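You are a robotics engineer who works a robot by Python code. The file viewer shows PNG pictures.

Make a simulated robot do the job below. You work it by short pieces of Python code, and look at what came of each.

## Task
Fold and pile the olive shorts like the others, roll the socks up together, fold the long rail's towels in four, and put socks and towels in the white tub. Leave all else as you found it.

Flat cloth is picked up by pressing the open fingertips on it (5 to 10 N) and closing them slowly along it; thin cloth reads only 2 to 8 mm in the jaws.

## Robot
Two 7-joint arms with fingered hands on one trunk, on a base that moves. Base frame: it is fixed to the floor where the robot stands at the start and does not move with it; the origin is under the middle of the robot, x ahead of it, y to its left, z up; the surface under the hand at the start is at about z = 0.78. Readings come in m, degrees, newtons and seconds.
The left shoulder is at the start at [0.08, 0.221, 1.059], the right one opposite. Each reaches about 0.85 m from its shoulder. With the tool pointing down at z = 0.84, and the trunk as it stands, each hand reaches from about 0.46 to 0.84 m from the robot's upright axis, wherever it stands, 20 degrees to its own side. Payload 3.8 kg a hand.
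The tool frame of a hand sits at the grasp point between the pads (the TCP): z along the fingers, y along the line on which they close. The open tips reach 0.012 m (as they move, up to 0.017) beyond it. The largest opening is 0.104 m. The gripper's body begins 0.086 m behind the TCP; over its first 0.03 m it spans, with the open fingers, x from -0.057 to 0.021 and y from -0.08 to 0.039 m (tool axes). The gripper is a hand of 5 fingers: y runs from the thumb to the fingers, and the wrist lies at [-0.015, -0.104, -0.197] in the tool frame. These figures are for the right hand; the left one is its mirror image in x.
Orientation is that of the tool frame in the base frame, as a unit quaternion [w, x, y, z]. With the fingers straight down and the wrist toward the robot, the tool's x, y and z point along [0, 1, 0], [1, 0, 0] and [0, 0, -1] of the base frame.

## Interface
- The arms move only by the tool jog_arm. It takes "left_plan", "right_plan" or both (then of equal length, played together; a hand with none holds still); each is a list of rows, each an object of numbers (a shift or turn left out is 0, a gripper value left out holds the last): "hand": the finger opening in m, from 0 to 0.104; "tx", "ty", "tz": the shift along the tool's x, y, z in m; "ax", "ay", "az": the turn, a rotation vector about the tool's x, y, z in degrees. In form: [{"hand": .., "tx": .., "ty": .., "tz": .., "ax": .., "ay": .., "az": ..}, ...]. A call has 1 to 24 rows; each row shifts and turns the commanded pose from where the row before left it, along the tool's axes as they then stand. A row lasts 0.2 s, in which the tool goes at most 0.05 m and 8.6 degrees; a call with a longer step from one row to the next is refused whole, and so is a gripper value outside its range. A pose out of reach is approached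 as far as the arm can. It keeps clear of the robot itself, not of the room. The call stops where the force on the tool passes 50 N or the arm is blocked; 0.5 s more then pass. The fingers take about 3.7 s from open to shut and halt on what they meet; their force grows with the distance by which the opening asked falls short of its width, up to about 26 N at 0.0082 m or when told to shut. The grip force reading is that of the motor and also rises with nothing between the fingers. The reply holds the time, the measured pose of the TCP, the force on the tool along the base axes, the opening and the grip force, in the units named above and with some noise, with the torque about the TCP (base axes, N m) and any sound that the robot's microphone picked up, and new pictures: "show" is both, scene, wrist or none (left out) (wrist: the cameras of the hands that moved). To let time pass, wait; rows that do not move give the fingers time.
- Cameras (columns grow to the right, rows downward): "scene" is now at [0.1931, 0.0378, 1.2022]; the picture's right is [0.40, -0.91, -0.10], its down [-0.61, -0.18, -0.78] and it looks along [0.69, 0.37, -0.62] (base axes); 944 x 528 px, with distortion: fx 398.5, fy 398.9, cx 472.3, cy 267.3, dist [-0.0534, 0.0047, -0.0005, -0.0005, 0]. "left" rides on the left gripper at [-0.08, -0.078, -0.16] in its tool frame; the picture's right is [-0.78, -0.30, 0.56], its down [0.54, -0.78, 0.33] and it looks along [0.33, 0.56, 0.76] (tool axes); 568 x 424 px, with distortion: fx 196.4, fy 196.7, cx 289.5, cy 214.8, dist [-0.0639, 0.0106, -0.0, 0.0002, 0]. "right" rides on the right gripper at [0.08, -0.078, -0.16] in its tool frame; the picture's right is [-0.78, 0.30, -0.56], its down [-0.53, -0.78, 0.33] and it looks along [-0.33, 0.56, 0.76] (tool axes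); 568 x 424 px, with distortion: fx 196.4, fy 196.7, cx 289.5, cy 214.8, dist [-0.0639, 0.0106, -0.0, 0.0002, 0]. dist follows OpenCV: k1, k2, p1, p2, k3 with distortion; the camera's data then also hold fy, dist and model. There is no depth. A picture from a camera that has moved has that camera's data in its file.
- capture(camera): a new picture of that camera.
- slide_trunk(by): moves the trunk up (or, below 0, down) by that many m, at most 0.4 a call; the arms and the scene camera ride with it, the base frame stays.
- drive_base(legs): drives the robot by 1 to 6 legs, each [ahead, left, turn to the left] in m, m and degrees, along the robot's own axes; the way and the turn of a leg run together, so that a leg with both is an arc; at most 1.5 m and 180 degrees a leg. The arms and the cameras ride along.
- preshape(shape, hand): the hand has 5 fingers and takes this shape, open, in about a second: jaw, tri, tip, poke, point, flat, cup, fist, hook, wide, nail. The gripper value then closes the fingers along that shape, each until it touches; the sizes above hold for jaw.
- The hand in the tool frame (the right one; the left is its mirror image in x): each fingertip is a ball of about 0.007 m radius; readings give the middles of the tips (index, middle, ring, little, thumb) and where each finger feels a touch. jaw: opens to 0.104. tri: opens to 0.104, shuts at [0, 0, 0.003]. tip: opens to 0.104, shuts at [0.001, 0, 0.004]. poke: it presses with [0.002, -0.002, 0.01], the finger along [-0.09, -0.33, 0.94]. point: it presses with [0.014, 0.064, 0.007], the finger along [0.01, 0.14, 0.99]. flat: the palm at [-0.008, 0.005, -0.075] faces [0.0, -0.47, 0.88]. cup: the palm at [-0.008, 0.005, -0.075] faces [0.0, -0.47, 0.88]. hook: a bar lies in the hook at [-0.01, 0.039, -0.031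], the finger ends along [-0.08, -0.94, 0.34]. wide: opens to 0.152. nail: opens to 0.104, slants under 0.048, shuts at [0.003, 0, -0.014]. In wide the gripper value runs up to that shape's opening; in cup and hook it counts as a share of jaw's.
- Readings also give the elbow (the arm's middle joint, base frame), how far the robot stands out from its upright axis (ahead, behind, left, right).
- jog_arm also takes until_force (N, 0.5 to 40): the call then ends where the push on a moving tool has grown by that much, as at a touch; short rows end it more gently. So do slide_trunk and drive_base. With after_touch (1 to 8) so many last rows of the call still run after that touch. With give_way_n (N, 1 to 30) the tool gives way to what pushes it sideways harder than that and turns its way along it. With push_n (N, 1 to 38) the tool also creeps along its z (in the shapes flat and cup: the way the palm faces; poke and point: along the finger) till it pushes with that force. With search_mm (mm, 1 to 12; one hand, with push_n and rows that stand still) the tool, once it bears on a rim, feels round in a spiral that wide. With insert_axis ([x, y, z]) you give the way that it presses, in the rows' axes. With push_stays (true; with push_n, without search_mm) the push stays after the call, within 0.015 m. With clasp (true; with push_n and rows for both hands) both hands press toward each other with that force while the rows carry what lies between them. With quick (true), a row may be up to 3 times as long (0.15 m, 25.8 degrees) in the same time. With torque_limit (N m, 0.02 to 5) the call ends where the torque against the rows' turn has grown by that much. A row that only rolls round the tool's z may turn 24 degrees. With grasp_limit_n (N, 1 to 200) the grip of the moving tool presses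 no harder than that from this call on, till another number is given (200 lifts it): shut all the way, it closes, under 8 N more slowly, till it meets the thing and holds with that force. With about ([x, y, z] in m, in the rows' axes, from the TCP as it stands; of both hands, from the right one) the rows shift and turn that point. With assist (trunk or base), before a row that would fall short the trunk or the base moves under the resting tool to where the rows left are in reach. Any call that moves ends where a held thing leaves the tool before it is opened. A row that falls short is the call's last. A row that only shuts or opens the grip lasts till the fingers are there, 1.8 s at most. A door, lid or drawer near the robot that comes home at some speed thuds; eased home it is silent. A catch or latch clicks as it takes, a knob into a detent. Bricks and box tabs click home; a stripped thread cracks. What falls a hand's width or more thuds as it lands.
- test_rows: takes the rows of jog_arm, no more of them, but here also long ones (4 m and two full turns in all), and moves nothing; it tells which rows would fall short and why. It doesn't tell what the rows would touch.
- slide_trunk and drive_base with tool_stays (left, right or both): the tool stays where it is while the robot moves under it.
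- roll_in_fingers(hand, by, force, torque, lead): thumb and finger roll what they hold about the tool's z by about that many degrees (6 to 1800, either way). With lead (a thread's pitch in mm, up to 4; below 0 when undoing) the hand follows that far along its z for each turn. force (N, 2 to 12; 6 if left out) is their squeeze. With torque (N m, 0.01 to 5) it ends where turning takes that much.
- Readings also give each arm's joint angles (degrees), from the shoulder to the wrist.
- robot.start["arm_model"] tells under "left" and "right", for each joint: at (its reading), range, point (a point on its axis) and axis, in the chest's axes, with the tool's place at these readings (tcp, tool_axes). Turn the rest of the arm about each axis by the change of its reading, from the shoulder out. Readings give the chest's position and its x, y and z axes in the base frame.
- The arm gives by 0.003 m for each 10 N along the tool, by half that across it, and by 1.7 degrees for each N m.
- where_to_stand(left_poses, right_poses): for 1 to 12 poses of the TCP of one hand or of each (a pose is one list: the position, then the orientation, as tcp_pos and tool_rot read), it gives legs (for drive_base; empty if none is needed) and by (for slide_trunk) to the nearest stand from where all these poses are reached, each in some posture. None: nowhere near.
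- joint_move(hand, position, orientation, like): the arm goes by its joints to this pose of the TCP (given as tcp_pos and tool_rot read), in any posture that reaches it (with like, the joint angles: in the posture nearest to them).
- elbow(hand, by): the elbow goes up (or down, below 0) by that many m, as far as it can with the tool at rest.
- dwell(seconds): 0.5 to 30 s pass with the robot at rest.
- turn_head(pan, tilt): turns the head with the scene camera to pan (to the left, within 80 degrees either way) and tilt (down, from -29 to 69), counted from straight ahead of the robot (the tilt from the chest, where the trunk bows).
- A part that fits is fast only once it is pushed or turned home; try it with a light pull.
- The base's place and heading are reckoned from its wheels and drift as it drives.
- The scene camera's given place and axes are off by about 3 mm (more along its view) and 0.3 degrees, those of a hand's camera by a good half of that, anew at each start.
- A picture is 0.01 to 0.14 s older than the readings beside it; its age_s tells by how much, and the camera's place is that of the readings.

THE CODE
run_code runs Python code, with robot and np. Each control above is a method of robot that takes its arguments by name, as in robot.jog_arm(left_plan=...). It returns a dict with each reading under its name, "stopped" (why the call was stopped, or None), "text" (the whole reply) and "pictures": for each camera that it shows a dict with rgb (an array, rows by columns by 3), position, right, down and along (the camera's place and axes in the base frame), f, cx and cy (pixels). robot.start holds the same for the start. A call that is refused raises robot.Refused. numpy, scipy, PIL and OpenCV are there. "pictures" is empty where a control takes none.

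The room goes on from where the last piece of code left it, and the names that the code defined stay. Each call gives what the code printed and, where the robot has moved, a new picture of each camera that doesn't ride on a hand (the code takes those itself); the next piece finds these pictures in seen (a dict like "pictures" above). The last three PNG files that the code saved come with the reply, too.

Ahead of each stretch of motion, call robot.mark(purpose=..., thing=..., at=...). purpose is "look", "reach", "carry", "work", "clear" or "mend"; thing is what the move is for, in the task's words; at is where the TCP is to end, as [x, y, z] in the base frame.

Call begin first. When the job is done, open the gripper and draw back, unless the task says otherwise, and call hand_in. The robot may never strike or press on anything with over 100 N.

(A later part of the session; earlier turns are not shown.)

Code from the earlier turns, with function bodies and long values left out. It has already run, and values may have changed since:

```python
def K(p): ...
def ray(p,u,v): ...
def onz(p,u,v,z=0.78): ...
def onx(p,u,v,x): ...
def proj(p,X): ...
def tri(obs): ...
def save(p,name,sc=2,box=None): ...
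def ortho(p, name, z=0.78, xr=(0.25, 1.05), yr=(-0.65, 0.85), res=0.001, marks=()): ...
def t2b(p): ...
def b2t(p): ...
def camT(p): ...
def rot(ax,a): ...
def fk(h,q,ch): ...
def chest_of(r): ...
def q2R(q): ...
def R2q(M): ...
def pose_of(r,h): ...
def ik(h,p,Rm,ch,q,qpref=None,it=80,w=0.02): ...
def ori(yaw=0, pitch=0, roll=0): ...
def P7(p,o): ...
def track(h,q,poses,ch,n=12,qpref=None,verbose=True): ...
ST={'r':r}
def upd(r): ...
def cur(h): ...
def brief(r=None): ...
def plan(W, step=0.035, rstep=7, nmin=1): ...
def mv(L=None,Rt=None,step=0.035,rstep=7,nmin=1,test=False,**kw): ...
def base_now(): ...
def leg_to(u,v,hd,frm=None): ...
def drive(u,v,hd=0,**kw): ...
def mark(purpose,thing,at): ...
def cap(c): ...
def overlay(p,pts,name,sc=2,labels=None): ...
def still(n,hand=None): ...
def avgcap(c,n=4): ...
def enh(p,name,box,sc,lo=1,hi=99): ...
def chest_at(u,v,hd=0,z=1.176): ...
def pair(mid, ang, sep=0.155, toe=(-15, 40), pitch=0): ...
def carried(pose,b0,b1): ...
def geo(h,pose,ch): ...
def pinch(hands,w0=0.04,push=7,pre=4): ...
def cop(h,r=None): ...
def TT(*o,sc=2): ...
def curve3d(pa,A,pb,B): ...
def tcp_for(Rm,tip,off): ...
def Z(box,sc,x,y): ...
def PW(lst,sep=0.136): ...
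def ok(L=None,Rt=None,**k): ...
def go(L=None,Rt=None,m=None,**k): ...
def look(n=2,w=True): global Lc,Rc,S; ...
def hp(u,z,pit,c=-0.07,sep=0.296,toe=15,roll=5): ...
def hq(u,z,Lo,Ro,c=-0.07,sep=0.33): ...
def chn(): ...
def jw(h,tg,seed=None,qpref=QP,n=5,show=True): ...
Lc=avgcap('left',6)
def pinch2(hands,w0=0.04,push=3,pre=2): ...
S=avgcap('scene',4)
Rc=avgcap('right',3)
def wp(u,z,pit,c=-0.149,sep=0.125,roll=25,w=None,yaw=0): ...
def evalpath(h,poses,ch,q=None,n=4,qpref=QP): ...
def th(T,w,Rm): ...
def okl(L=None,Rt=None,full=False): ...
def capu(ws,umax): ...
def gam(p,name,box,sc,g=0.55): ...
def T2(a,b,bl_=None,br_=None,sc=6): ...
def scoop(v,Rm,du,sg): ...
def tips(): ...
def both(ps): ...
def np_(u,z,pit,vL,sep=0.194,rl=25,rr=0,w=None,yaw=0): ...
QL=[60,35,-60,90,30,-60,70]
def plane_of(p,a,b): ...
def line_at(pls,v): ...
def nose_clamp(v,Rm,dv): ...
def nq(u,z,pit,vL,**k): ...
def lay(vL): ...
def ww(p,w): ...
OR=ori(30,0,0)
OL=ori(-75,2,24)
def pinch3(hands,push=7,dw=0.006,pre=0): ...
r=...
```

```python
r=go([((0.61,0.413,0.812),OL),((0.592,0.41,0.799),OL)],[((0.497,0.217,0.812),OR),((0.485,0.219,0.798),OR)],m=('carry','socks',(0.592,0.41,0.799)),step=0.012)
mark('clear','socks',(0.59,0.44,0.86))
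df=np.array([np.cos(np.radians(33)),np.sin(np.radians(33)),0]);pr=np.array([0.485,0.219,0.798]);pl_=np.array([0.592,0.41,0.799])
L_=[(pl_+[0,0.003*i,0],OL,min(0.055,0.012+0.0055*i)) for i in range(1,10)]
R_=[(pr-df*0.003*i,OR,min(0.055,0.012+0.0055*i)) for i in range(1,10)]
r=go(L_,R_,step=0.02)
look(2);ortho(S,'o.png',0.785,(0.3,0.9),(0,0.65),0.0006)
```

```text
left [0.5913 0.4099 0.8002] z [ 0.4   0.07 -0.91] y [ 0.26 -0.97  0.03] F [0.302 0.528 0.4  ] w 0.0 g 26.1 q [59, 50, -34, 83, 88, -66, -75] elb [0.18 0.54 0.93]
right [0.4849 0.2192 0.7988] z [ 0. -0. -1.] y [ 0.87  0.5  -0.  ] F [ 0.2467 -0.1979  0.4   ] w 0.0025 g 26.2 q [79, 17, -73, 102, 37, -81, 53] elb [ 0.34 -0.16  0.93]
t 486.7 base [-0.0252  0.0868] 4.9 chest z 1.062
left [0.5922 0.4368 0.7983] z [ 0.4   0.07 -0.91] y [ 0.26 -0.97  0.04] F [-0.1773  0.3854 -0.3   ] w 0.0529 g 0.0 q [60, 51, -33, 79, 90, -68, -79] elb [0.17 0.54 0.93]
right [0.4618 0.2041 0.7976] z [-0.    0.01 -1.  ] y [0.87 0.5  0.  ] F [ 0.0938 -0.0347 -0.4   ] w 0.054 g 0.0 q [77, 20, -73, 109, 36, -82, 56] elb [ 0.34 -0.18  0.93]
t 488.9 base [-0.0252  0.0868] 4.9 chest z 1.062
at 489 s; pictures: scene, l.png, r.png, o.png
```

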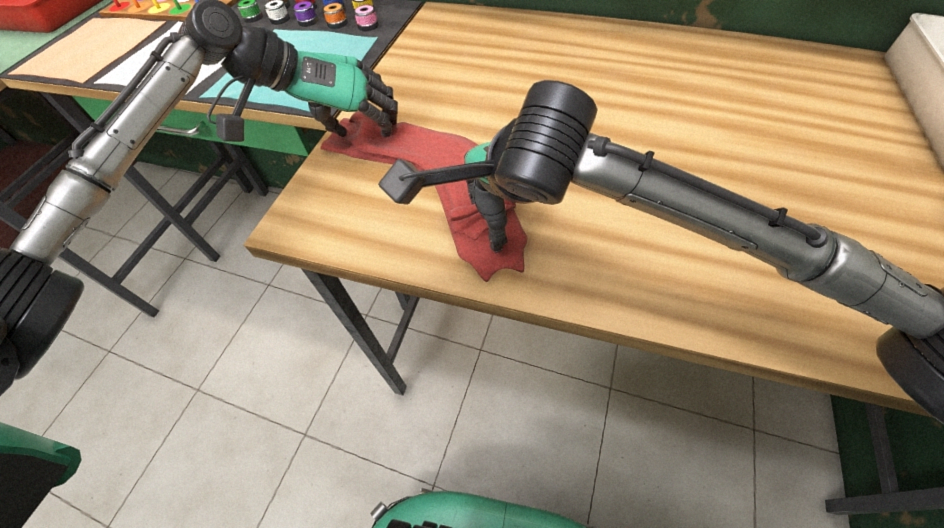

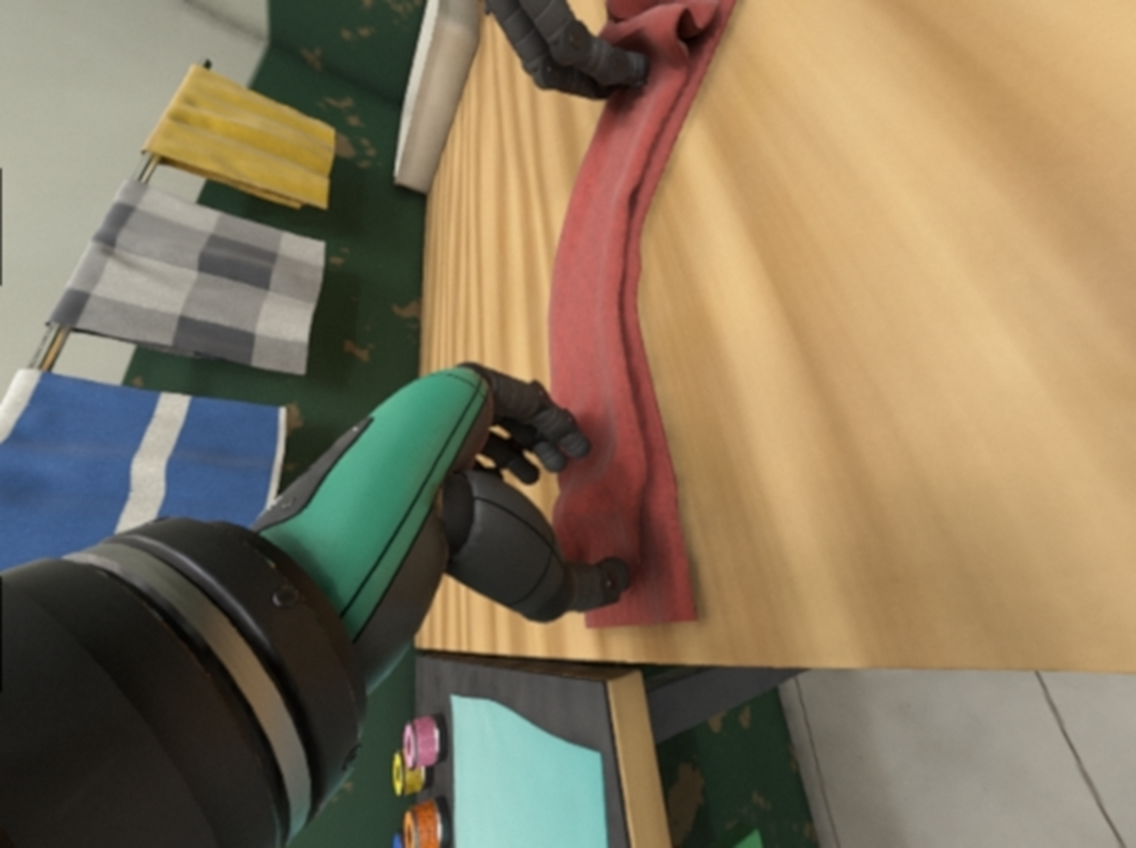

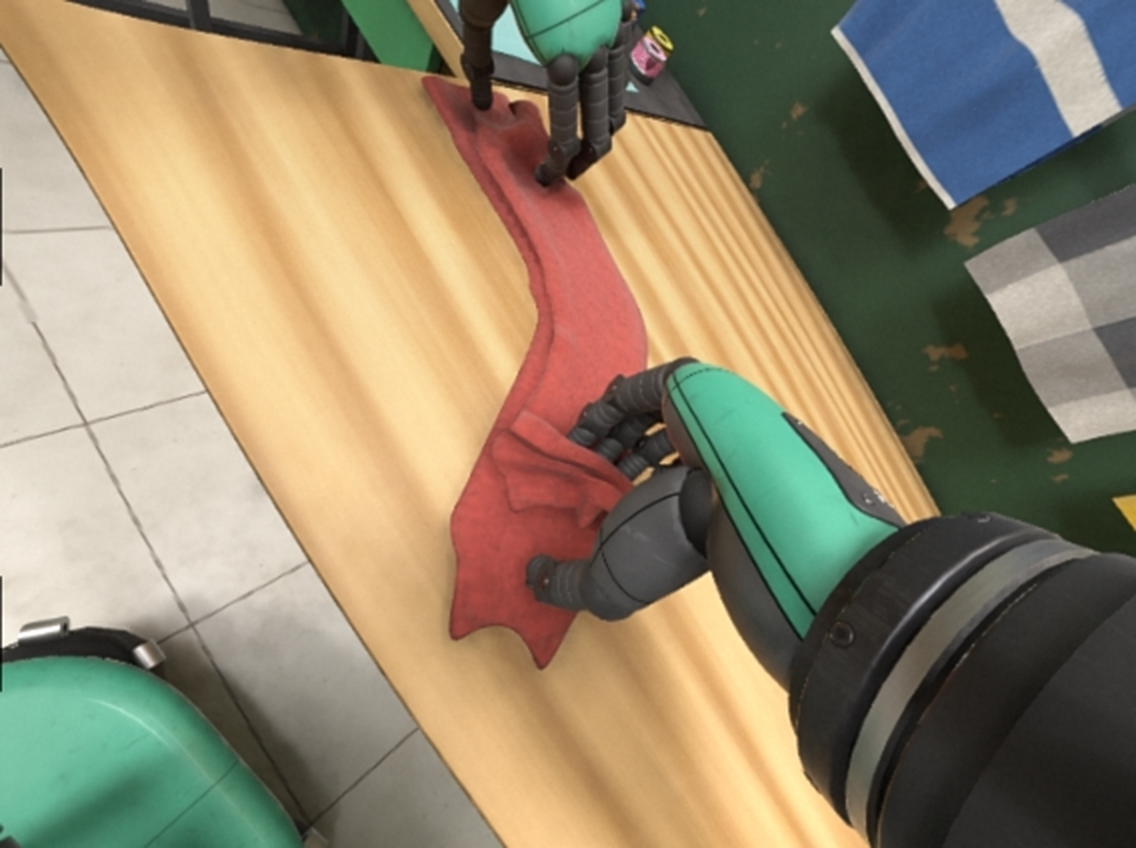

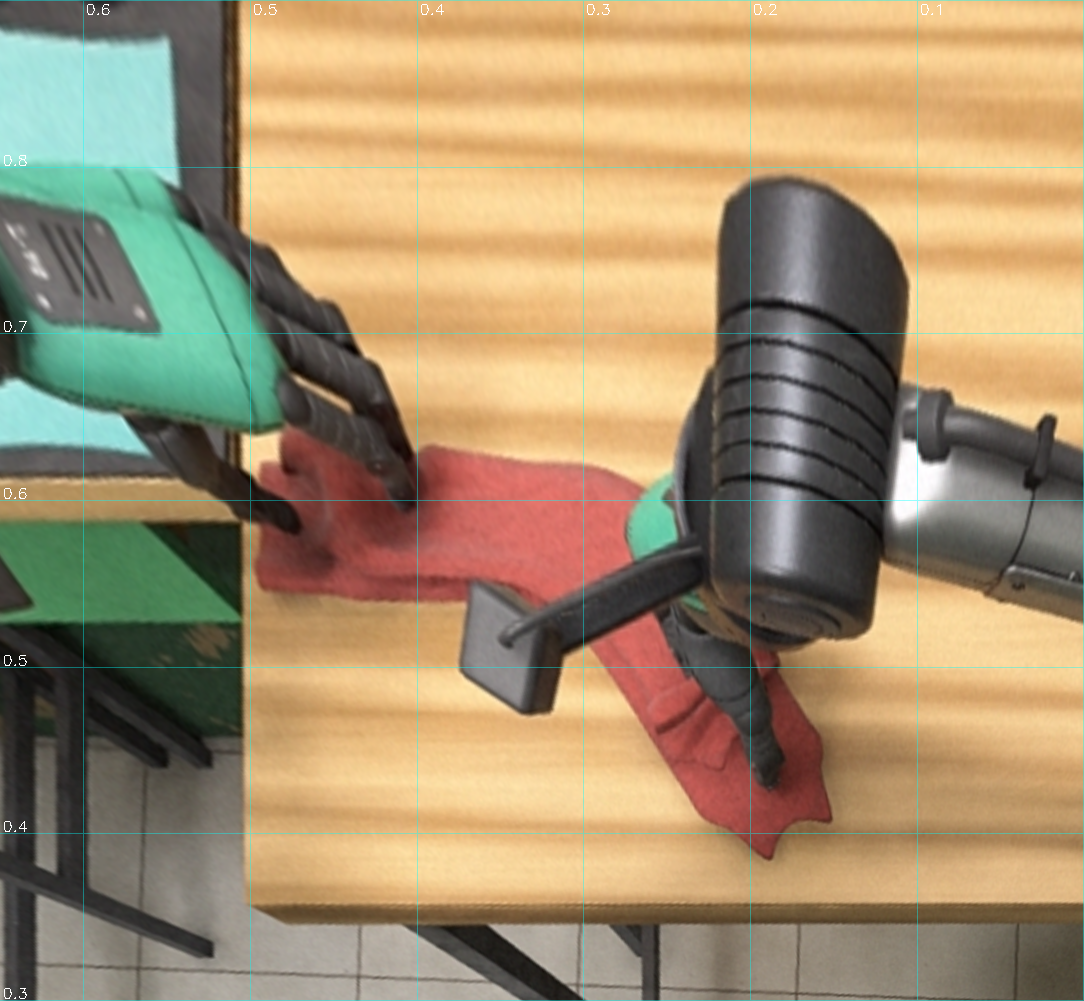

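```python
mark('work','socks',(0.46,0.212,0.795))
pr=np.array([0.479,0.226,0.797])
r=go(None,[(cur('right')[0]+[0.003,0.003,0.014],OR,0.036),(pr+[0,0,0.016],OR,0.036),(pr+[0,0,0.012],OR,0.036),(pr+[0,0,0.008],OR,0.036),(pr,OR,0.036)],step=0.012)
look(2,True)
o=plan({'left':[(cur('left')[0]+[0,0.0012*i,0],OL,0.054+0.002*i) for i in range(1,10)],'right':[(pr-df*0.0027*i,OR,0.036+0.0055*i) for i in range(1,10)]},0.02)
r=upd(robot.jog_arm(left_plan=still(4,0.054)+o['left'],right_plan=still(4,0.036)+o['right'],push_n=4));brief()
look(2);ortho(S,'o.png',0.785,(0.3,0.9),(0,0.65),0.0006)
```

```text
left [0.5926 0.4369 0.7988] z [ 0.4   0.07 -0.91] y [ 0.26 -0.97  0.03] F [-0.2364  0.5139 -0.4   ] w 0.0529 g 0.0 q [60, 51, -33, 80, 90, -68, -79] elb [0.17 0.54 0.93]
right [0.4796 0.2258 0.7976] z [-0. -0. -1.] y [ 0.87  0.5  -0.  ] F [-0.0694 -0.1876  0.4   ] w 0.0372 g 0.1 q [79, 16, -74, 102, 37, -81, 54] elb [ 0.34 -0.16  0.93]
t 490.7 base [-0.0252  0.0868] 4.9 chest z 1.0612
left [0.5947 0.4484 0.7945] z [ 0.4   0.07 -0.91] y [ 0.26 -0.97  0.04] F [-0.7503  0.2775  2.7   ] w 0.0767 g 7.7 q [60, 50, -32, 77, 90, -68, -82] elb [0.18 0.54 0.93]
right [0.4583 0.2134 0.792 ] z [ 0.01  0.   -1.  ] y [0.87 0.5  0.01] F [0.0797 0.5036 4.2   ] w 0.0888 g 0.1 q [77, 18, -75, 108, 35, -83, 57] elb [ 0.34 -0.17  0.93]
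t 493.8 base [-0.0252  0.0869] 4.9 chest z 1.0611
at 495 s; pictures: scene, l.png, r.png, o.png
```

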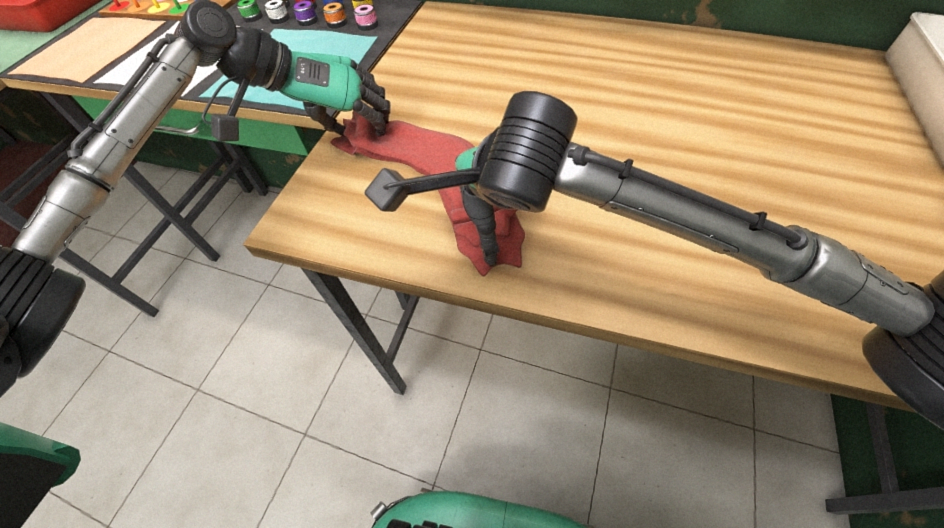

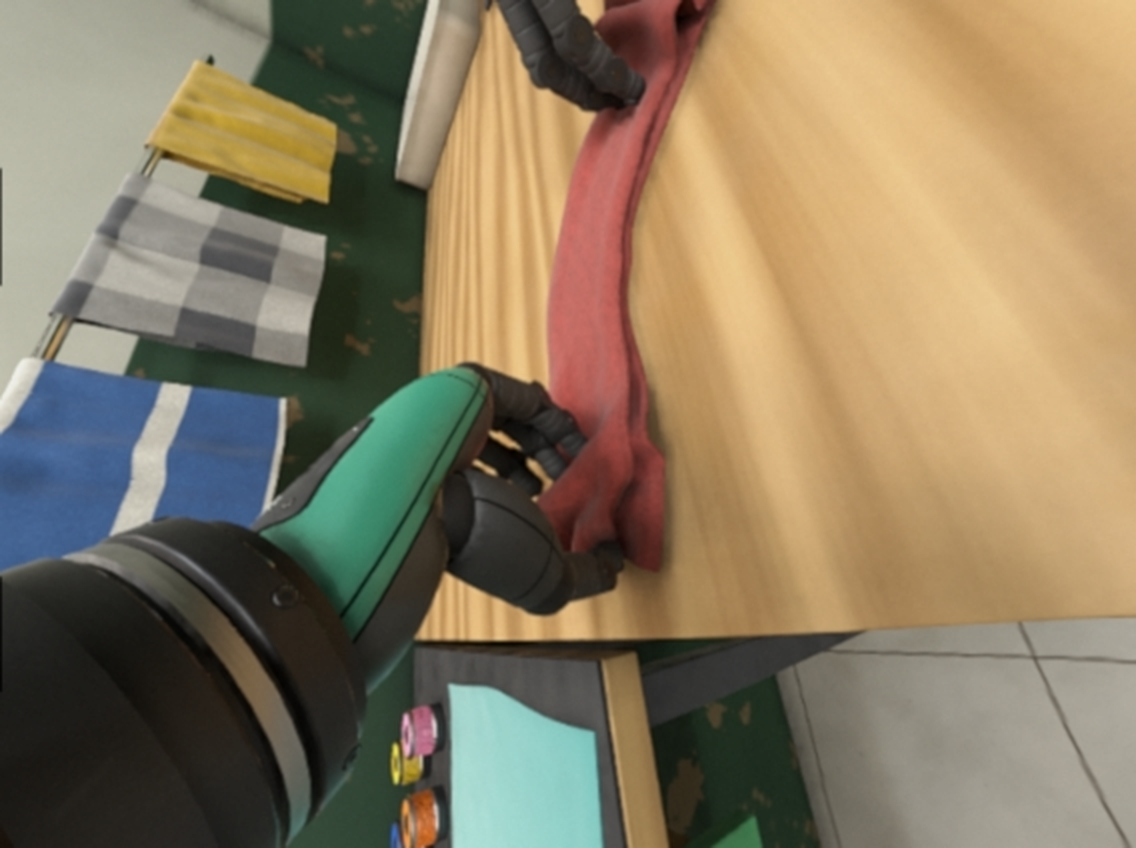

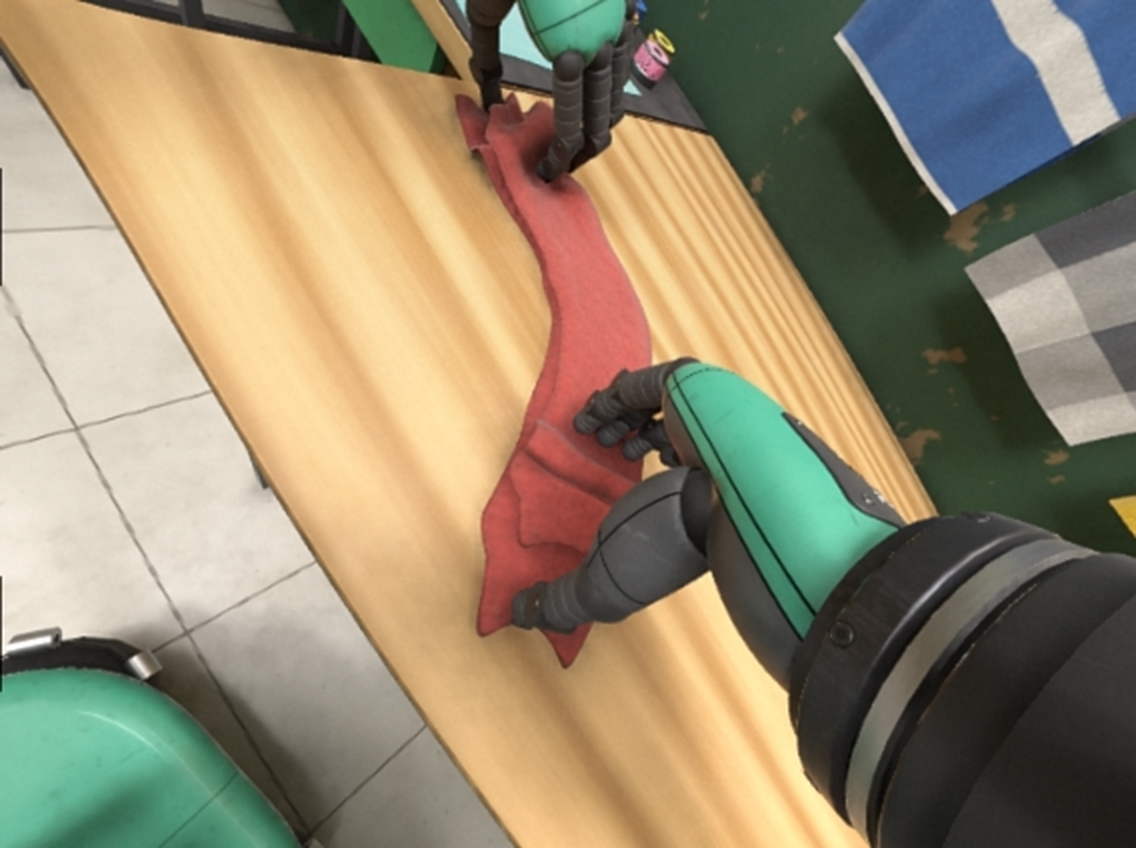

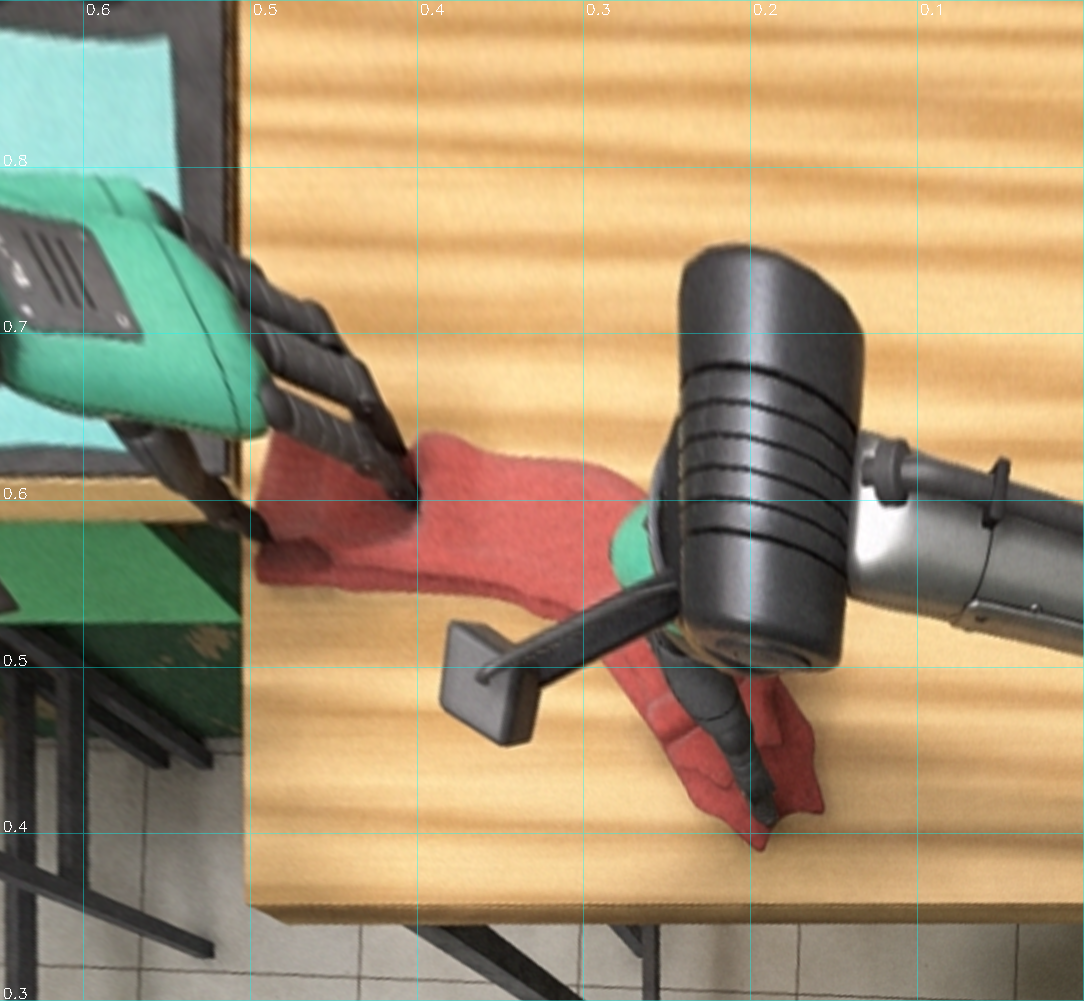

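```python
r=robot.capture('left');print(r['text'][:1500])
look(3);gam(Rc,'er.png',(200,10,350,350),4,0.8);gam(S,'es.png',(300,80,560,290),6,0.7)
```

```text
Traceback (most recent call last):
  File "code169", line 1, in <module>
    r=robot.capture('left');print(r['text'][:1500])
TypeError: Robot.__getattr__.<locals>.call() takes 0 positional arguments but 1 was given
at 495 s; pictures: none, as the robot has not moved
```

```python
r=robot.capture(camera='left');print(r['text'][:1500])
look(3);gam(Rc,'er.png',(200,10,350,350),4,0.8);gam(S,'es.png',(300,80,560,290),6,0.7)
```

```text
taken
at 495 s; pictures: r.png, er.png, es.png
```

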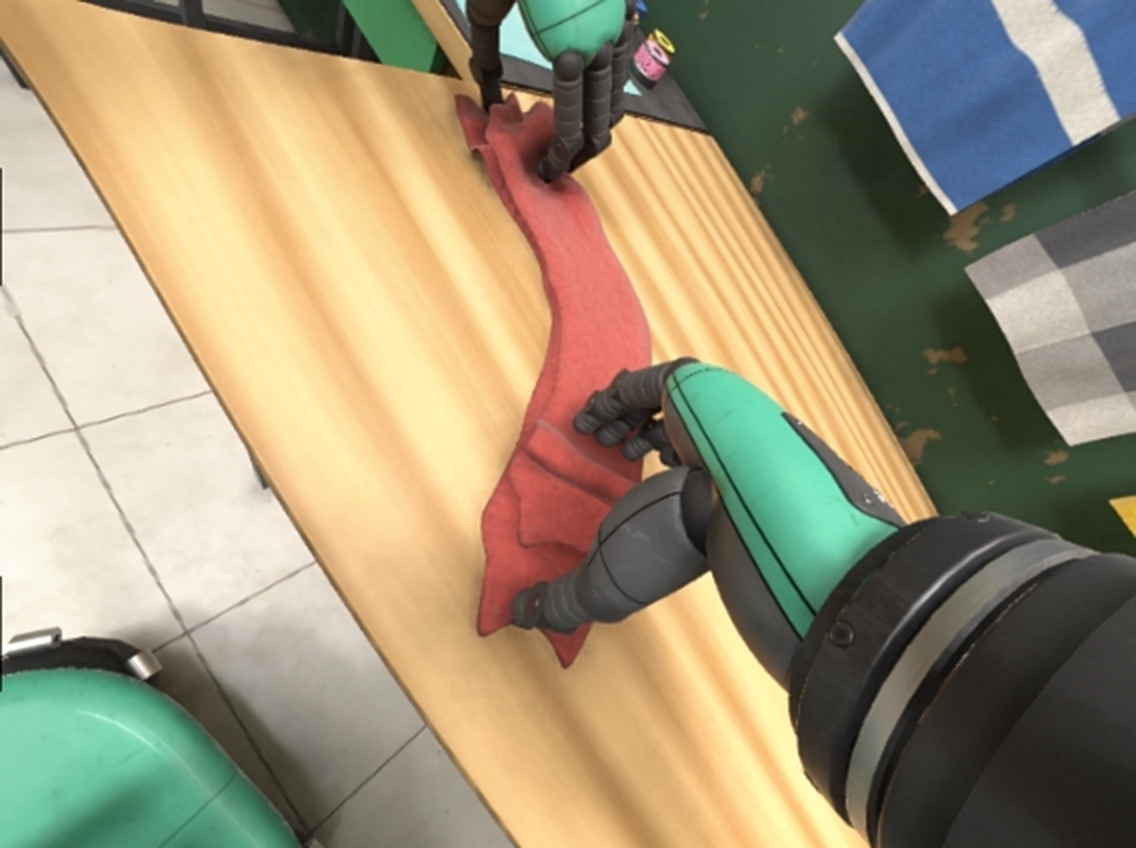

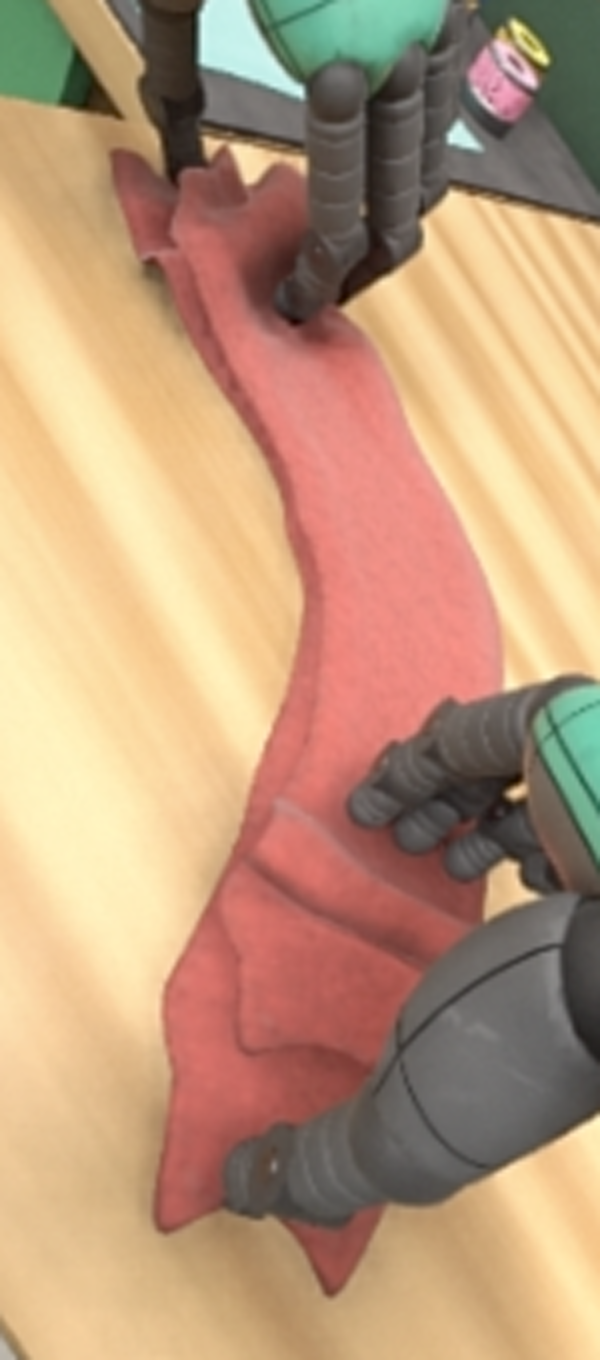

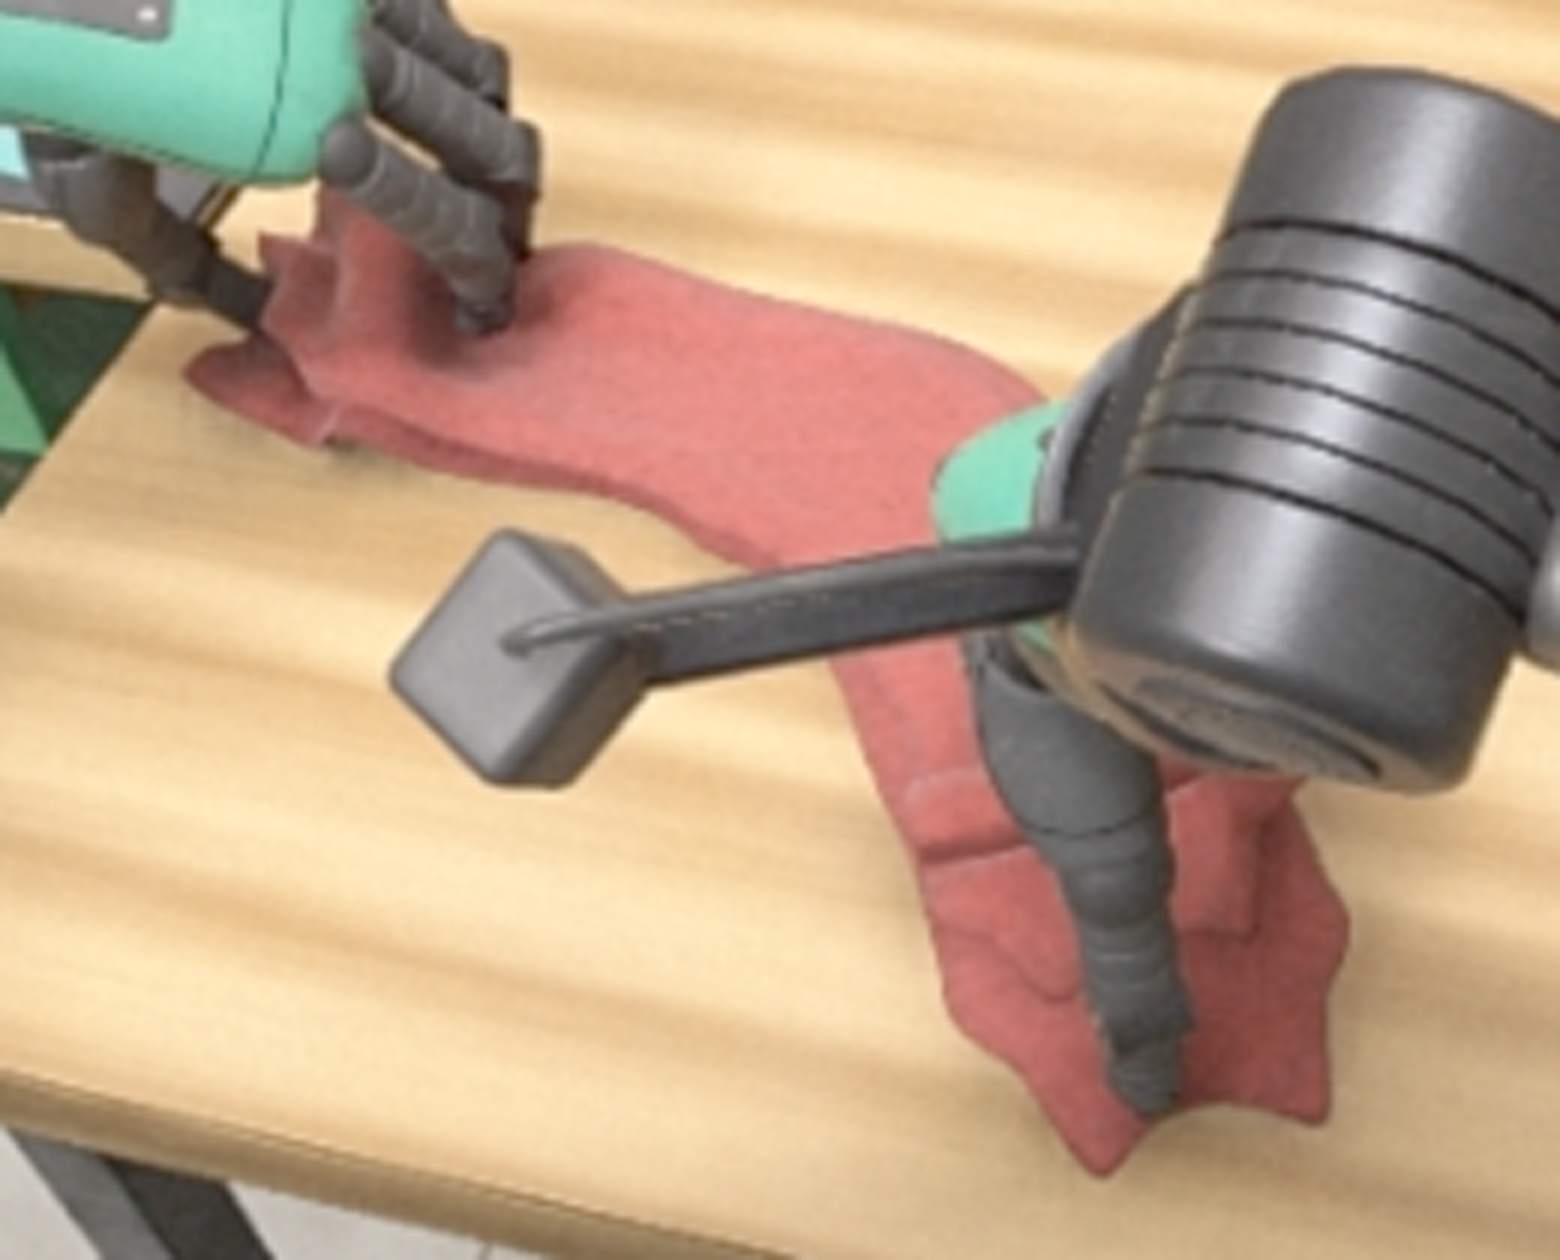

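```python
def fp(F,w,Rm): return (np.array(F,float)-Rm@np.array([0,w/2+0.007,0.004]),Rm,w)
mark('work','socks',(0.435,0.198,0.797))
OL2=ori(-75,12,24)
pl0=cur('left')[0];T0=pl0+OL@np.array([0,-0.028,0.003]);print(T0)
L_=[th(T0+np.array([-0.004,0.014,0])*s,0.045+0.03*s,ori(-75,2+10*s,24)) for s in (0.2,0.4,0.6,0.8,1.0)];L_+= [L_[-1]]*5
F0=cur('right')[0]+OR@np.array([0,0.0514,0.004]);print(F0)
R_=[fp(F0,0.09+0.014*s,ori(30,-7*s,0)) for s in (0.2,0.4,0.6,0.8,1.0)]+[fp(F0-df*0.027*s,0.104,ori(30,-7,0)) for s in (0.2,0.4,0.6,0.8,1.0)]
r=go(L_,R_,step=0.02,push_n=3)
look(3);gam(Rc,'er.png',(200,10,350,380),4,0.8);gam(S,'es.png',(300,80,560,300),6,0.7)
```

```text
[0.5887 0.4757 0.7908]
[0.5028 0.2391 0.788 ]
left [0.5967 0.4472 0.8016] z [ 0.45 -0.07 -0.89] y [ 0.26 -0.94  0.2 ] F [0.7915 0.9867 4.5   ] w 0.0778 g 0.1 q [56, 50, -27, 74, 99, -67, -86] elb [0.17 0.54 0.92]
right [0.4302 0.1953 0.8007] z [-0.11 -0.06 -0.99] y [ 0.86  0.5  -0.12] F [1.0831 1.1987 2.9   ] w 0.1036 g 0.1 q [78, 19, -72, 110, 43, -90, 56] elb [ 0.34 -0.18  0.93]
t 497.2 base [-0.0252  0.0869] 4.9 chest z 1.061
  | left_touch: [-, -, -, -, [-0.0029, -0.0525, 0.0111]]
at 497 s; pictures: scene, r.png, er.png, es.png
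```

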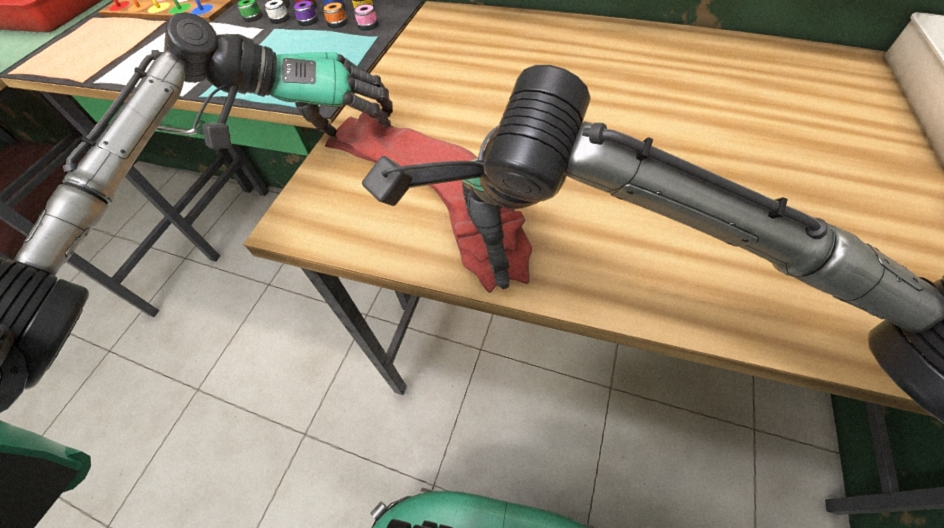

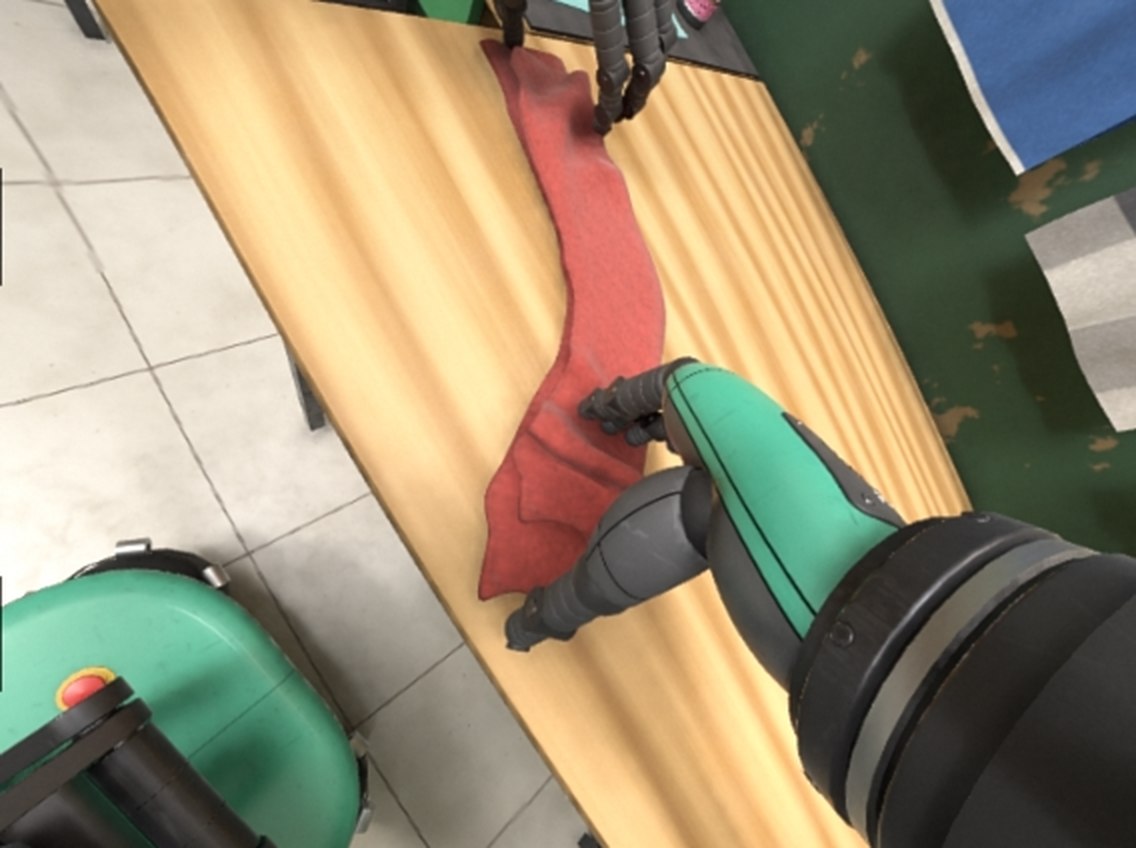

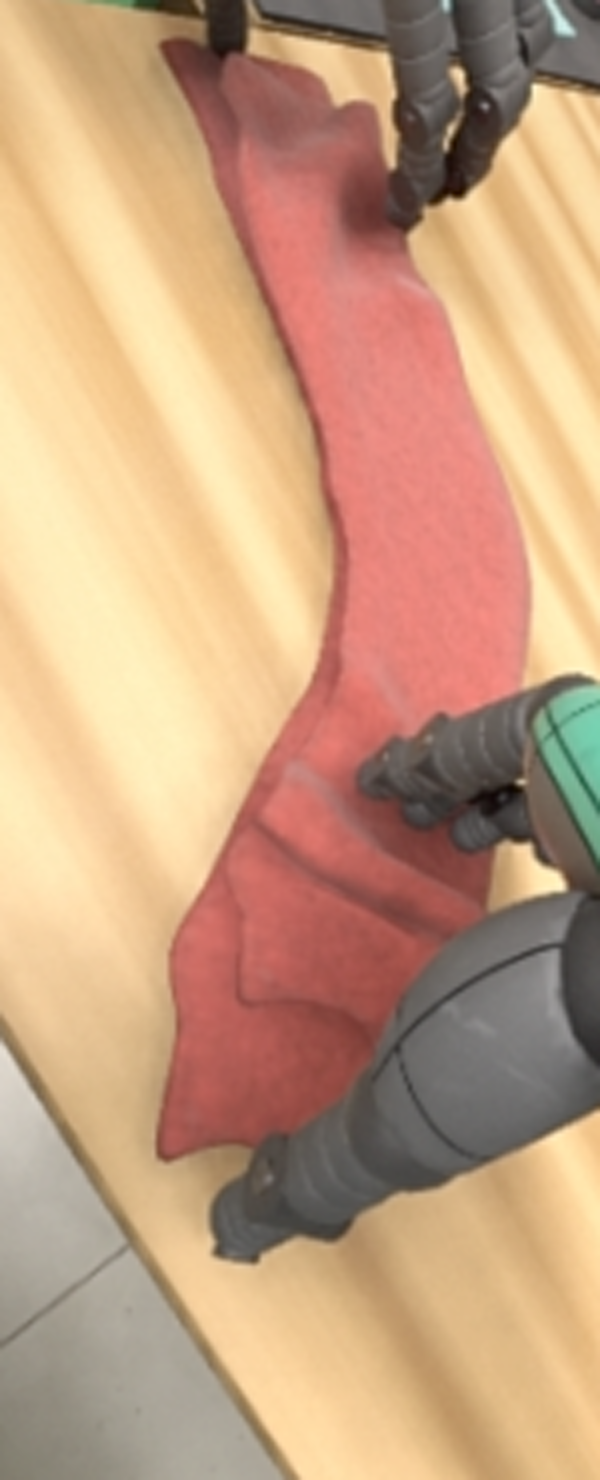

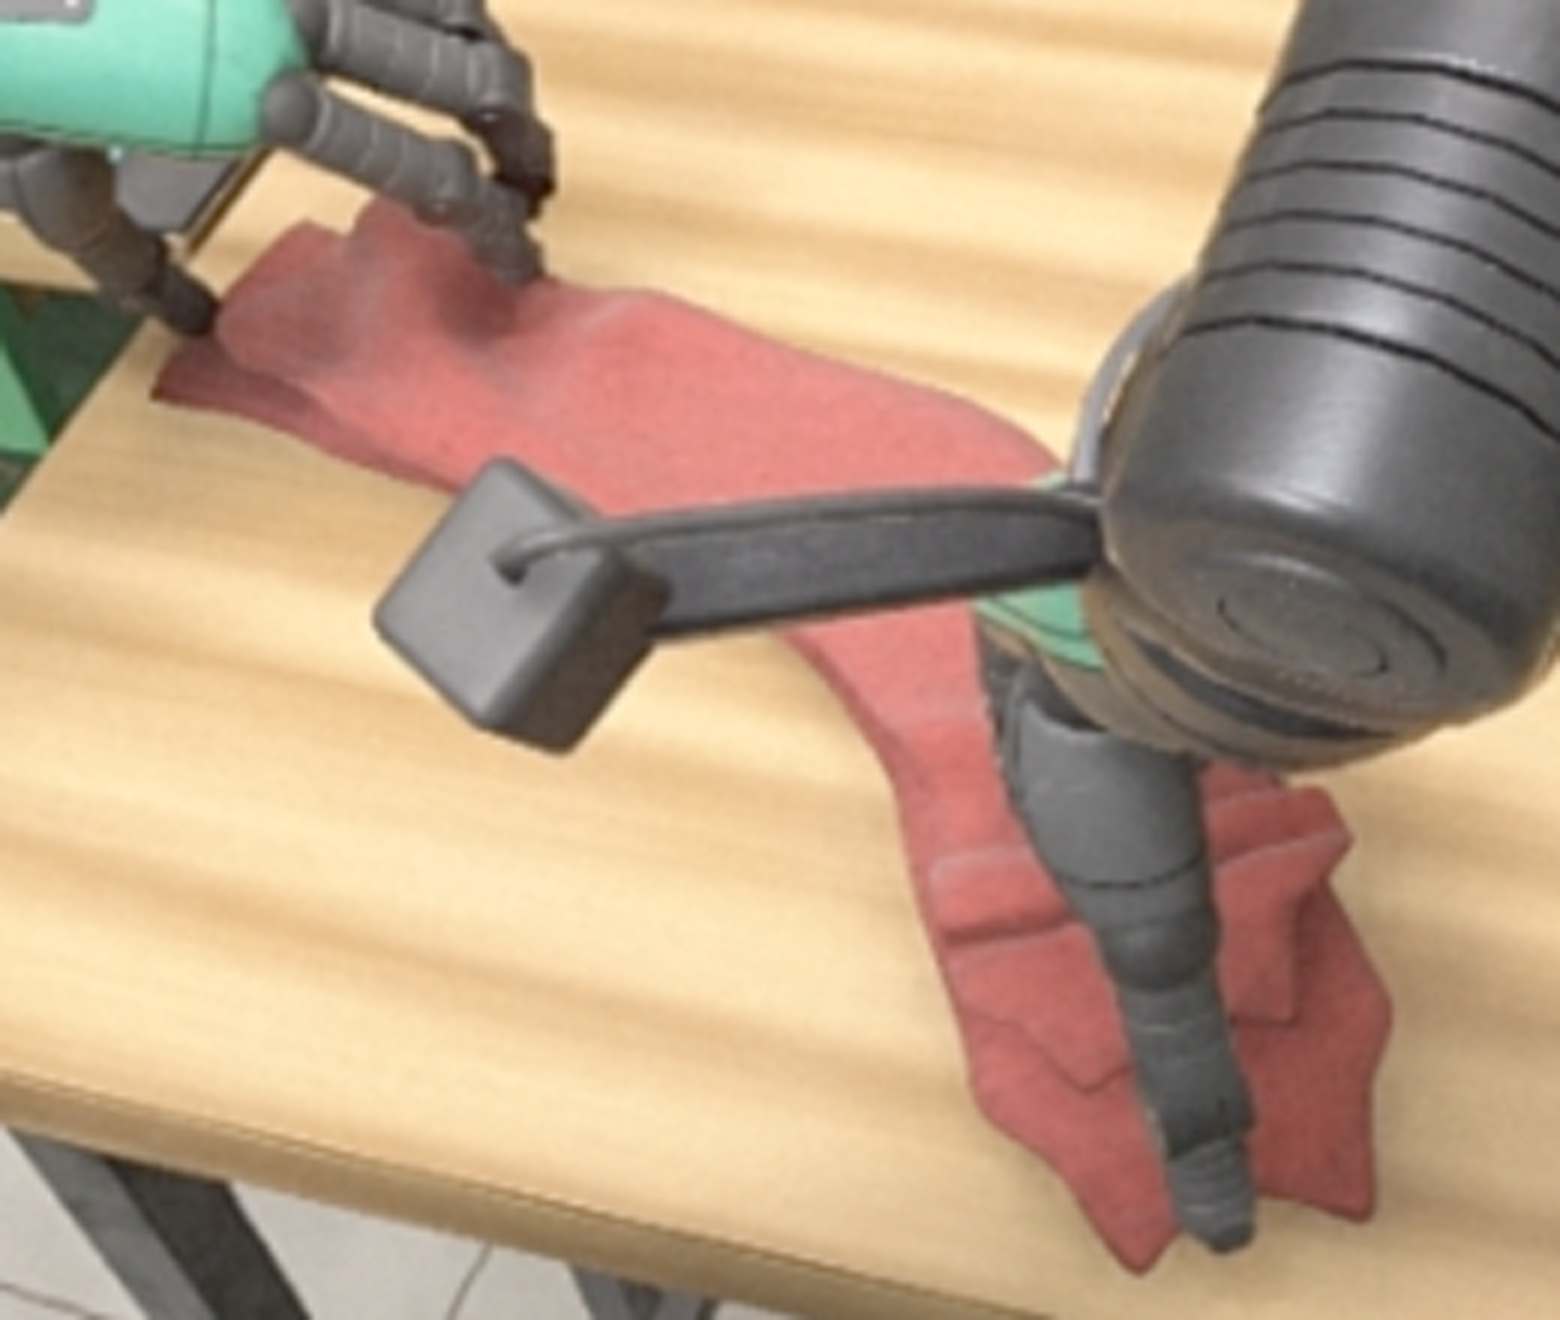

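```python
def cyc(h,v,yaw=8,roll=22):
    s=-1 if h=='left' else 1
    return [((u,v,z),ori(yaw,p,s*roll)) for u,z,p in [(0.28,0.78,62),(0.35,0.785,62),(0.29,0.80,45),(0.31,0.835,0),(0.36,0.815,-50),(0.40,0.80,-15),(0.38,0.88,10),(0.28,0.78,62)]]
res=[]
for bu in (-0.08,-0.12,-0.16,-0.2):
  for bv,hd in ((0.12,10),(0.16,4),(0.2,8)):
    for cz in (1.1,1.174,1.22):
        ch=chest_at(bu,bv,hd,cz)
        a=evalpath('left',cyc('left',0.205),ch,qpref=QL,n=3);b=evalpath('right',cyc('right',0.185),ch,qpref=QL,n=3)
        res.append((min(a[1],b[1]) if max(a[0],b[0])<0.002 else -1,(bu,bv,hd,cz),a[:3],b[:3],a[4][1],a[4][4],b[4][1],b[4][4]))
res.sort(key=lambda x:-x[0])
for x in res[:10]: print(x)
```

```text
(24, (-0.12, 0.12, 10, 1.22), (np.float64(0.0), 24, -48), (np.float64(0.0), 26, -52), [46, 25, -110, 78, -75, -75, 148], [66, 13, -78, 51, 87, -77, 47], [45, 26, -110, 79, -73, -78, 146], [64, 19, -75, 58, 84, -77, 51])
(23, (-0.16, 0.12, 10, 1.174), (np.float64(0.0), 25, -47), (np.float64(0.0), 23, -52), [51, 30, -103, 86, -74, -68, 142], [73, 10, -71, 47, 84, -83, 46], [49, 33, -102, 89, -73, -71, 141], [70, 17, -69, 56, 83, -84, 50])
(23, (-0.16, 0.16, 4, 1.174), (np.float64(0.0), 23, -58), (np.float64(0.0), 24, -42), [48, 30, -101, 88, -71, -73, 138], [69, 16, -67, 57, 80, -84, 54], [51, 33, -104, 88, -76, -67, 145], [73, 13, -74, 51, 86, -83, 44])
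(22, (-0.12, 0.16, 4, 1.22), (np.float64(0.0), 26, -55), (np.float64(0.0), 22, -45), [44, 25, -109, 79, -72, -79, 144], [63, 19, -74, 60, 83, -77, 55], [47, 27, -112, 79, -76, -75, 150], [67, 15, -80, 54, 89, -77, 45])
(21, (-0.08, 0.12, 10, 1.22), (np.float64(0.0), 21, -51), (np.float64(0.0), 22, -56), [44, 29, -111, 84, -77, -78, 145], [64, 22, -79, 68, 86, -75, 55], [43, 27, -111, 84, -74, -82, 142], [60, 24, -75, 72, 82, -76, 59])
(20, (-0.08, 0.16, 4, 1.22), (np.float64(0.0), 20, -57), (np.float64(0.0), 21, -49), [41, 27, -110, 85, -74, -83, 141], [60, 26, -74, 74, 81, -75, 62], [44, 29, -113, 85, -78, -78, 146], [64, 22, -80, 69, 86, -75, 54])
(20, (-0.12, 0.2, 8, 1.22), (np.float64(0.0), 28, -57), (np.float64(0.0), 20, -43), [45, 15, -111, 73, -69, -78, 143], [62, 5, -71, 49, 77, -78, 53], [45, 37, -110, 84, -79, -76, 152], [67, 29, -83, 65, 93, -74, 47])
(18, (-0.12, 0.12, 10, 1.174), (np.float64(0.0), 18, -52), (np.float64(0.0), 18, -58), [48, 33, -104, 93, -76, -72, 139], [69, 19, -72, 65, 83, -83, 54], [47, 34, -104, 94, -74, -76, 137], [66, 23, -68, 71, 81, -83, 58])
(18, (-0.16, 0.16, 4, 1.22), (np.float64(0.0), 25, -52), (np.float64(0.0), 18, -37), [46, 22, -108, 72, -70, -76, 147], [67, 8, -72, 39, 84, -77, 44], [49, 25, -111, 73, -75, -71, 154], [70, 3, -80, 29, 92, -78, 32])
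(18, (-0.16, 0.2, 8, 1.174), (np.float64(0.0), 24, -59), (np.float64(0.0), 18, -43), [50, 19, -104, 81, -69, -73, 136], [69, 1, -64, 44, 74, -84, 52], [48, 43, -102, 93, -80, -69, 147], [72, 28, -76, 63, 91, -82, 46])
at 497 s; pictures: none, as the robot has not moved
```

```python
mark('work','socks',(0.325,0.185,0.80))
r=go([(cur('left')[0]+[-0.01,0.005,0.05],ori(-70,10,20),0.08)],None,step=0.025)
F0=cur('right')[0]+cur('right')[1]@np.array([0,0.059,0.004]);F1=np.array([0.378,0.205,F0[2]]);print(F0)
R_=[fp(F0+(F1-F0)*s,0.104,ori(30-17*s,-7-5*s,0)) for s in np.linspace(0,1,9)[1:]]
r=go(None,R_,step=0.02,push_n=4)
look(3);ortho(S,'o.png',0.785,(0.25,0.8),(0,0.6),0.0006)
```

```text
left [0.5862 0.4528 0.8492] z [ 0.37 -0.05 -0.93] y [ 0.33 -0.93  0.18] F [ 0.045   0.4098 -0.4   ] w 0.0815 g 0.0 q [61, 52, -28, 78, 96, -72, -74] elb [0.17 0.55 0.94]
right [0.4303 0.1953 0.8009] z [-0.11 -0.06 -0.99] y [ 0.86  0.5  -0.12] F [0.7812 0.6706 2.9   ] w 0.1033 g 0.0 q [78, 19, -72, 110, 43, -90, 56] elb [ 0.34 -0.18  0.93]
t 498.2 base [-0.0252  0.0868] 4.9 chest z 1.061
[0.4804 0.2245 0.7897]
left [0.5866 0.4526 0.8486] z [ 0.37 -0.05 -0.93] y [ 0.33 -0.93  0.18] F [-0.0141  0.5383 -0.4   ] w 0.0815 g 0.0 q [61, 52, -28, 78, 96, -72, -74] elb [0.17 0.55 0.94]
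right [0.3228 0.1924 0.8076] z [-0.21 -0.05 -0.98] y [ 0.95  0.21 -0.22] F [ 0.1529 -0.1632  1.    ] w 0.1036 g 0.1 q [73, 11, -74, 122, 40, -113, 83] elb [ 0.33 -0.14  0.9 ]
t 500.4 base [-0.0252  0.0868] 4.9 chest z 1.061
at 501 s; pictures: scene, l.png, r.png, o.png
```

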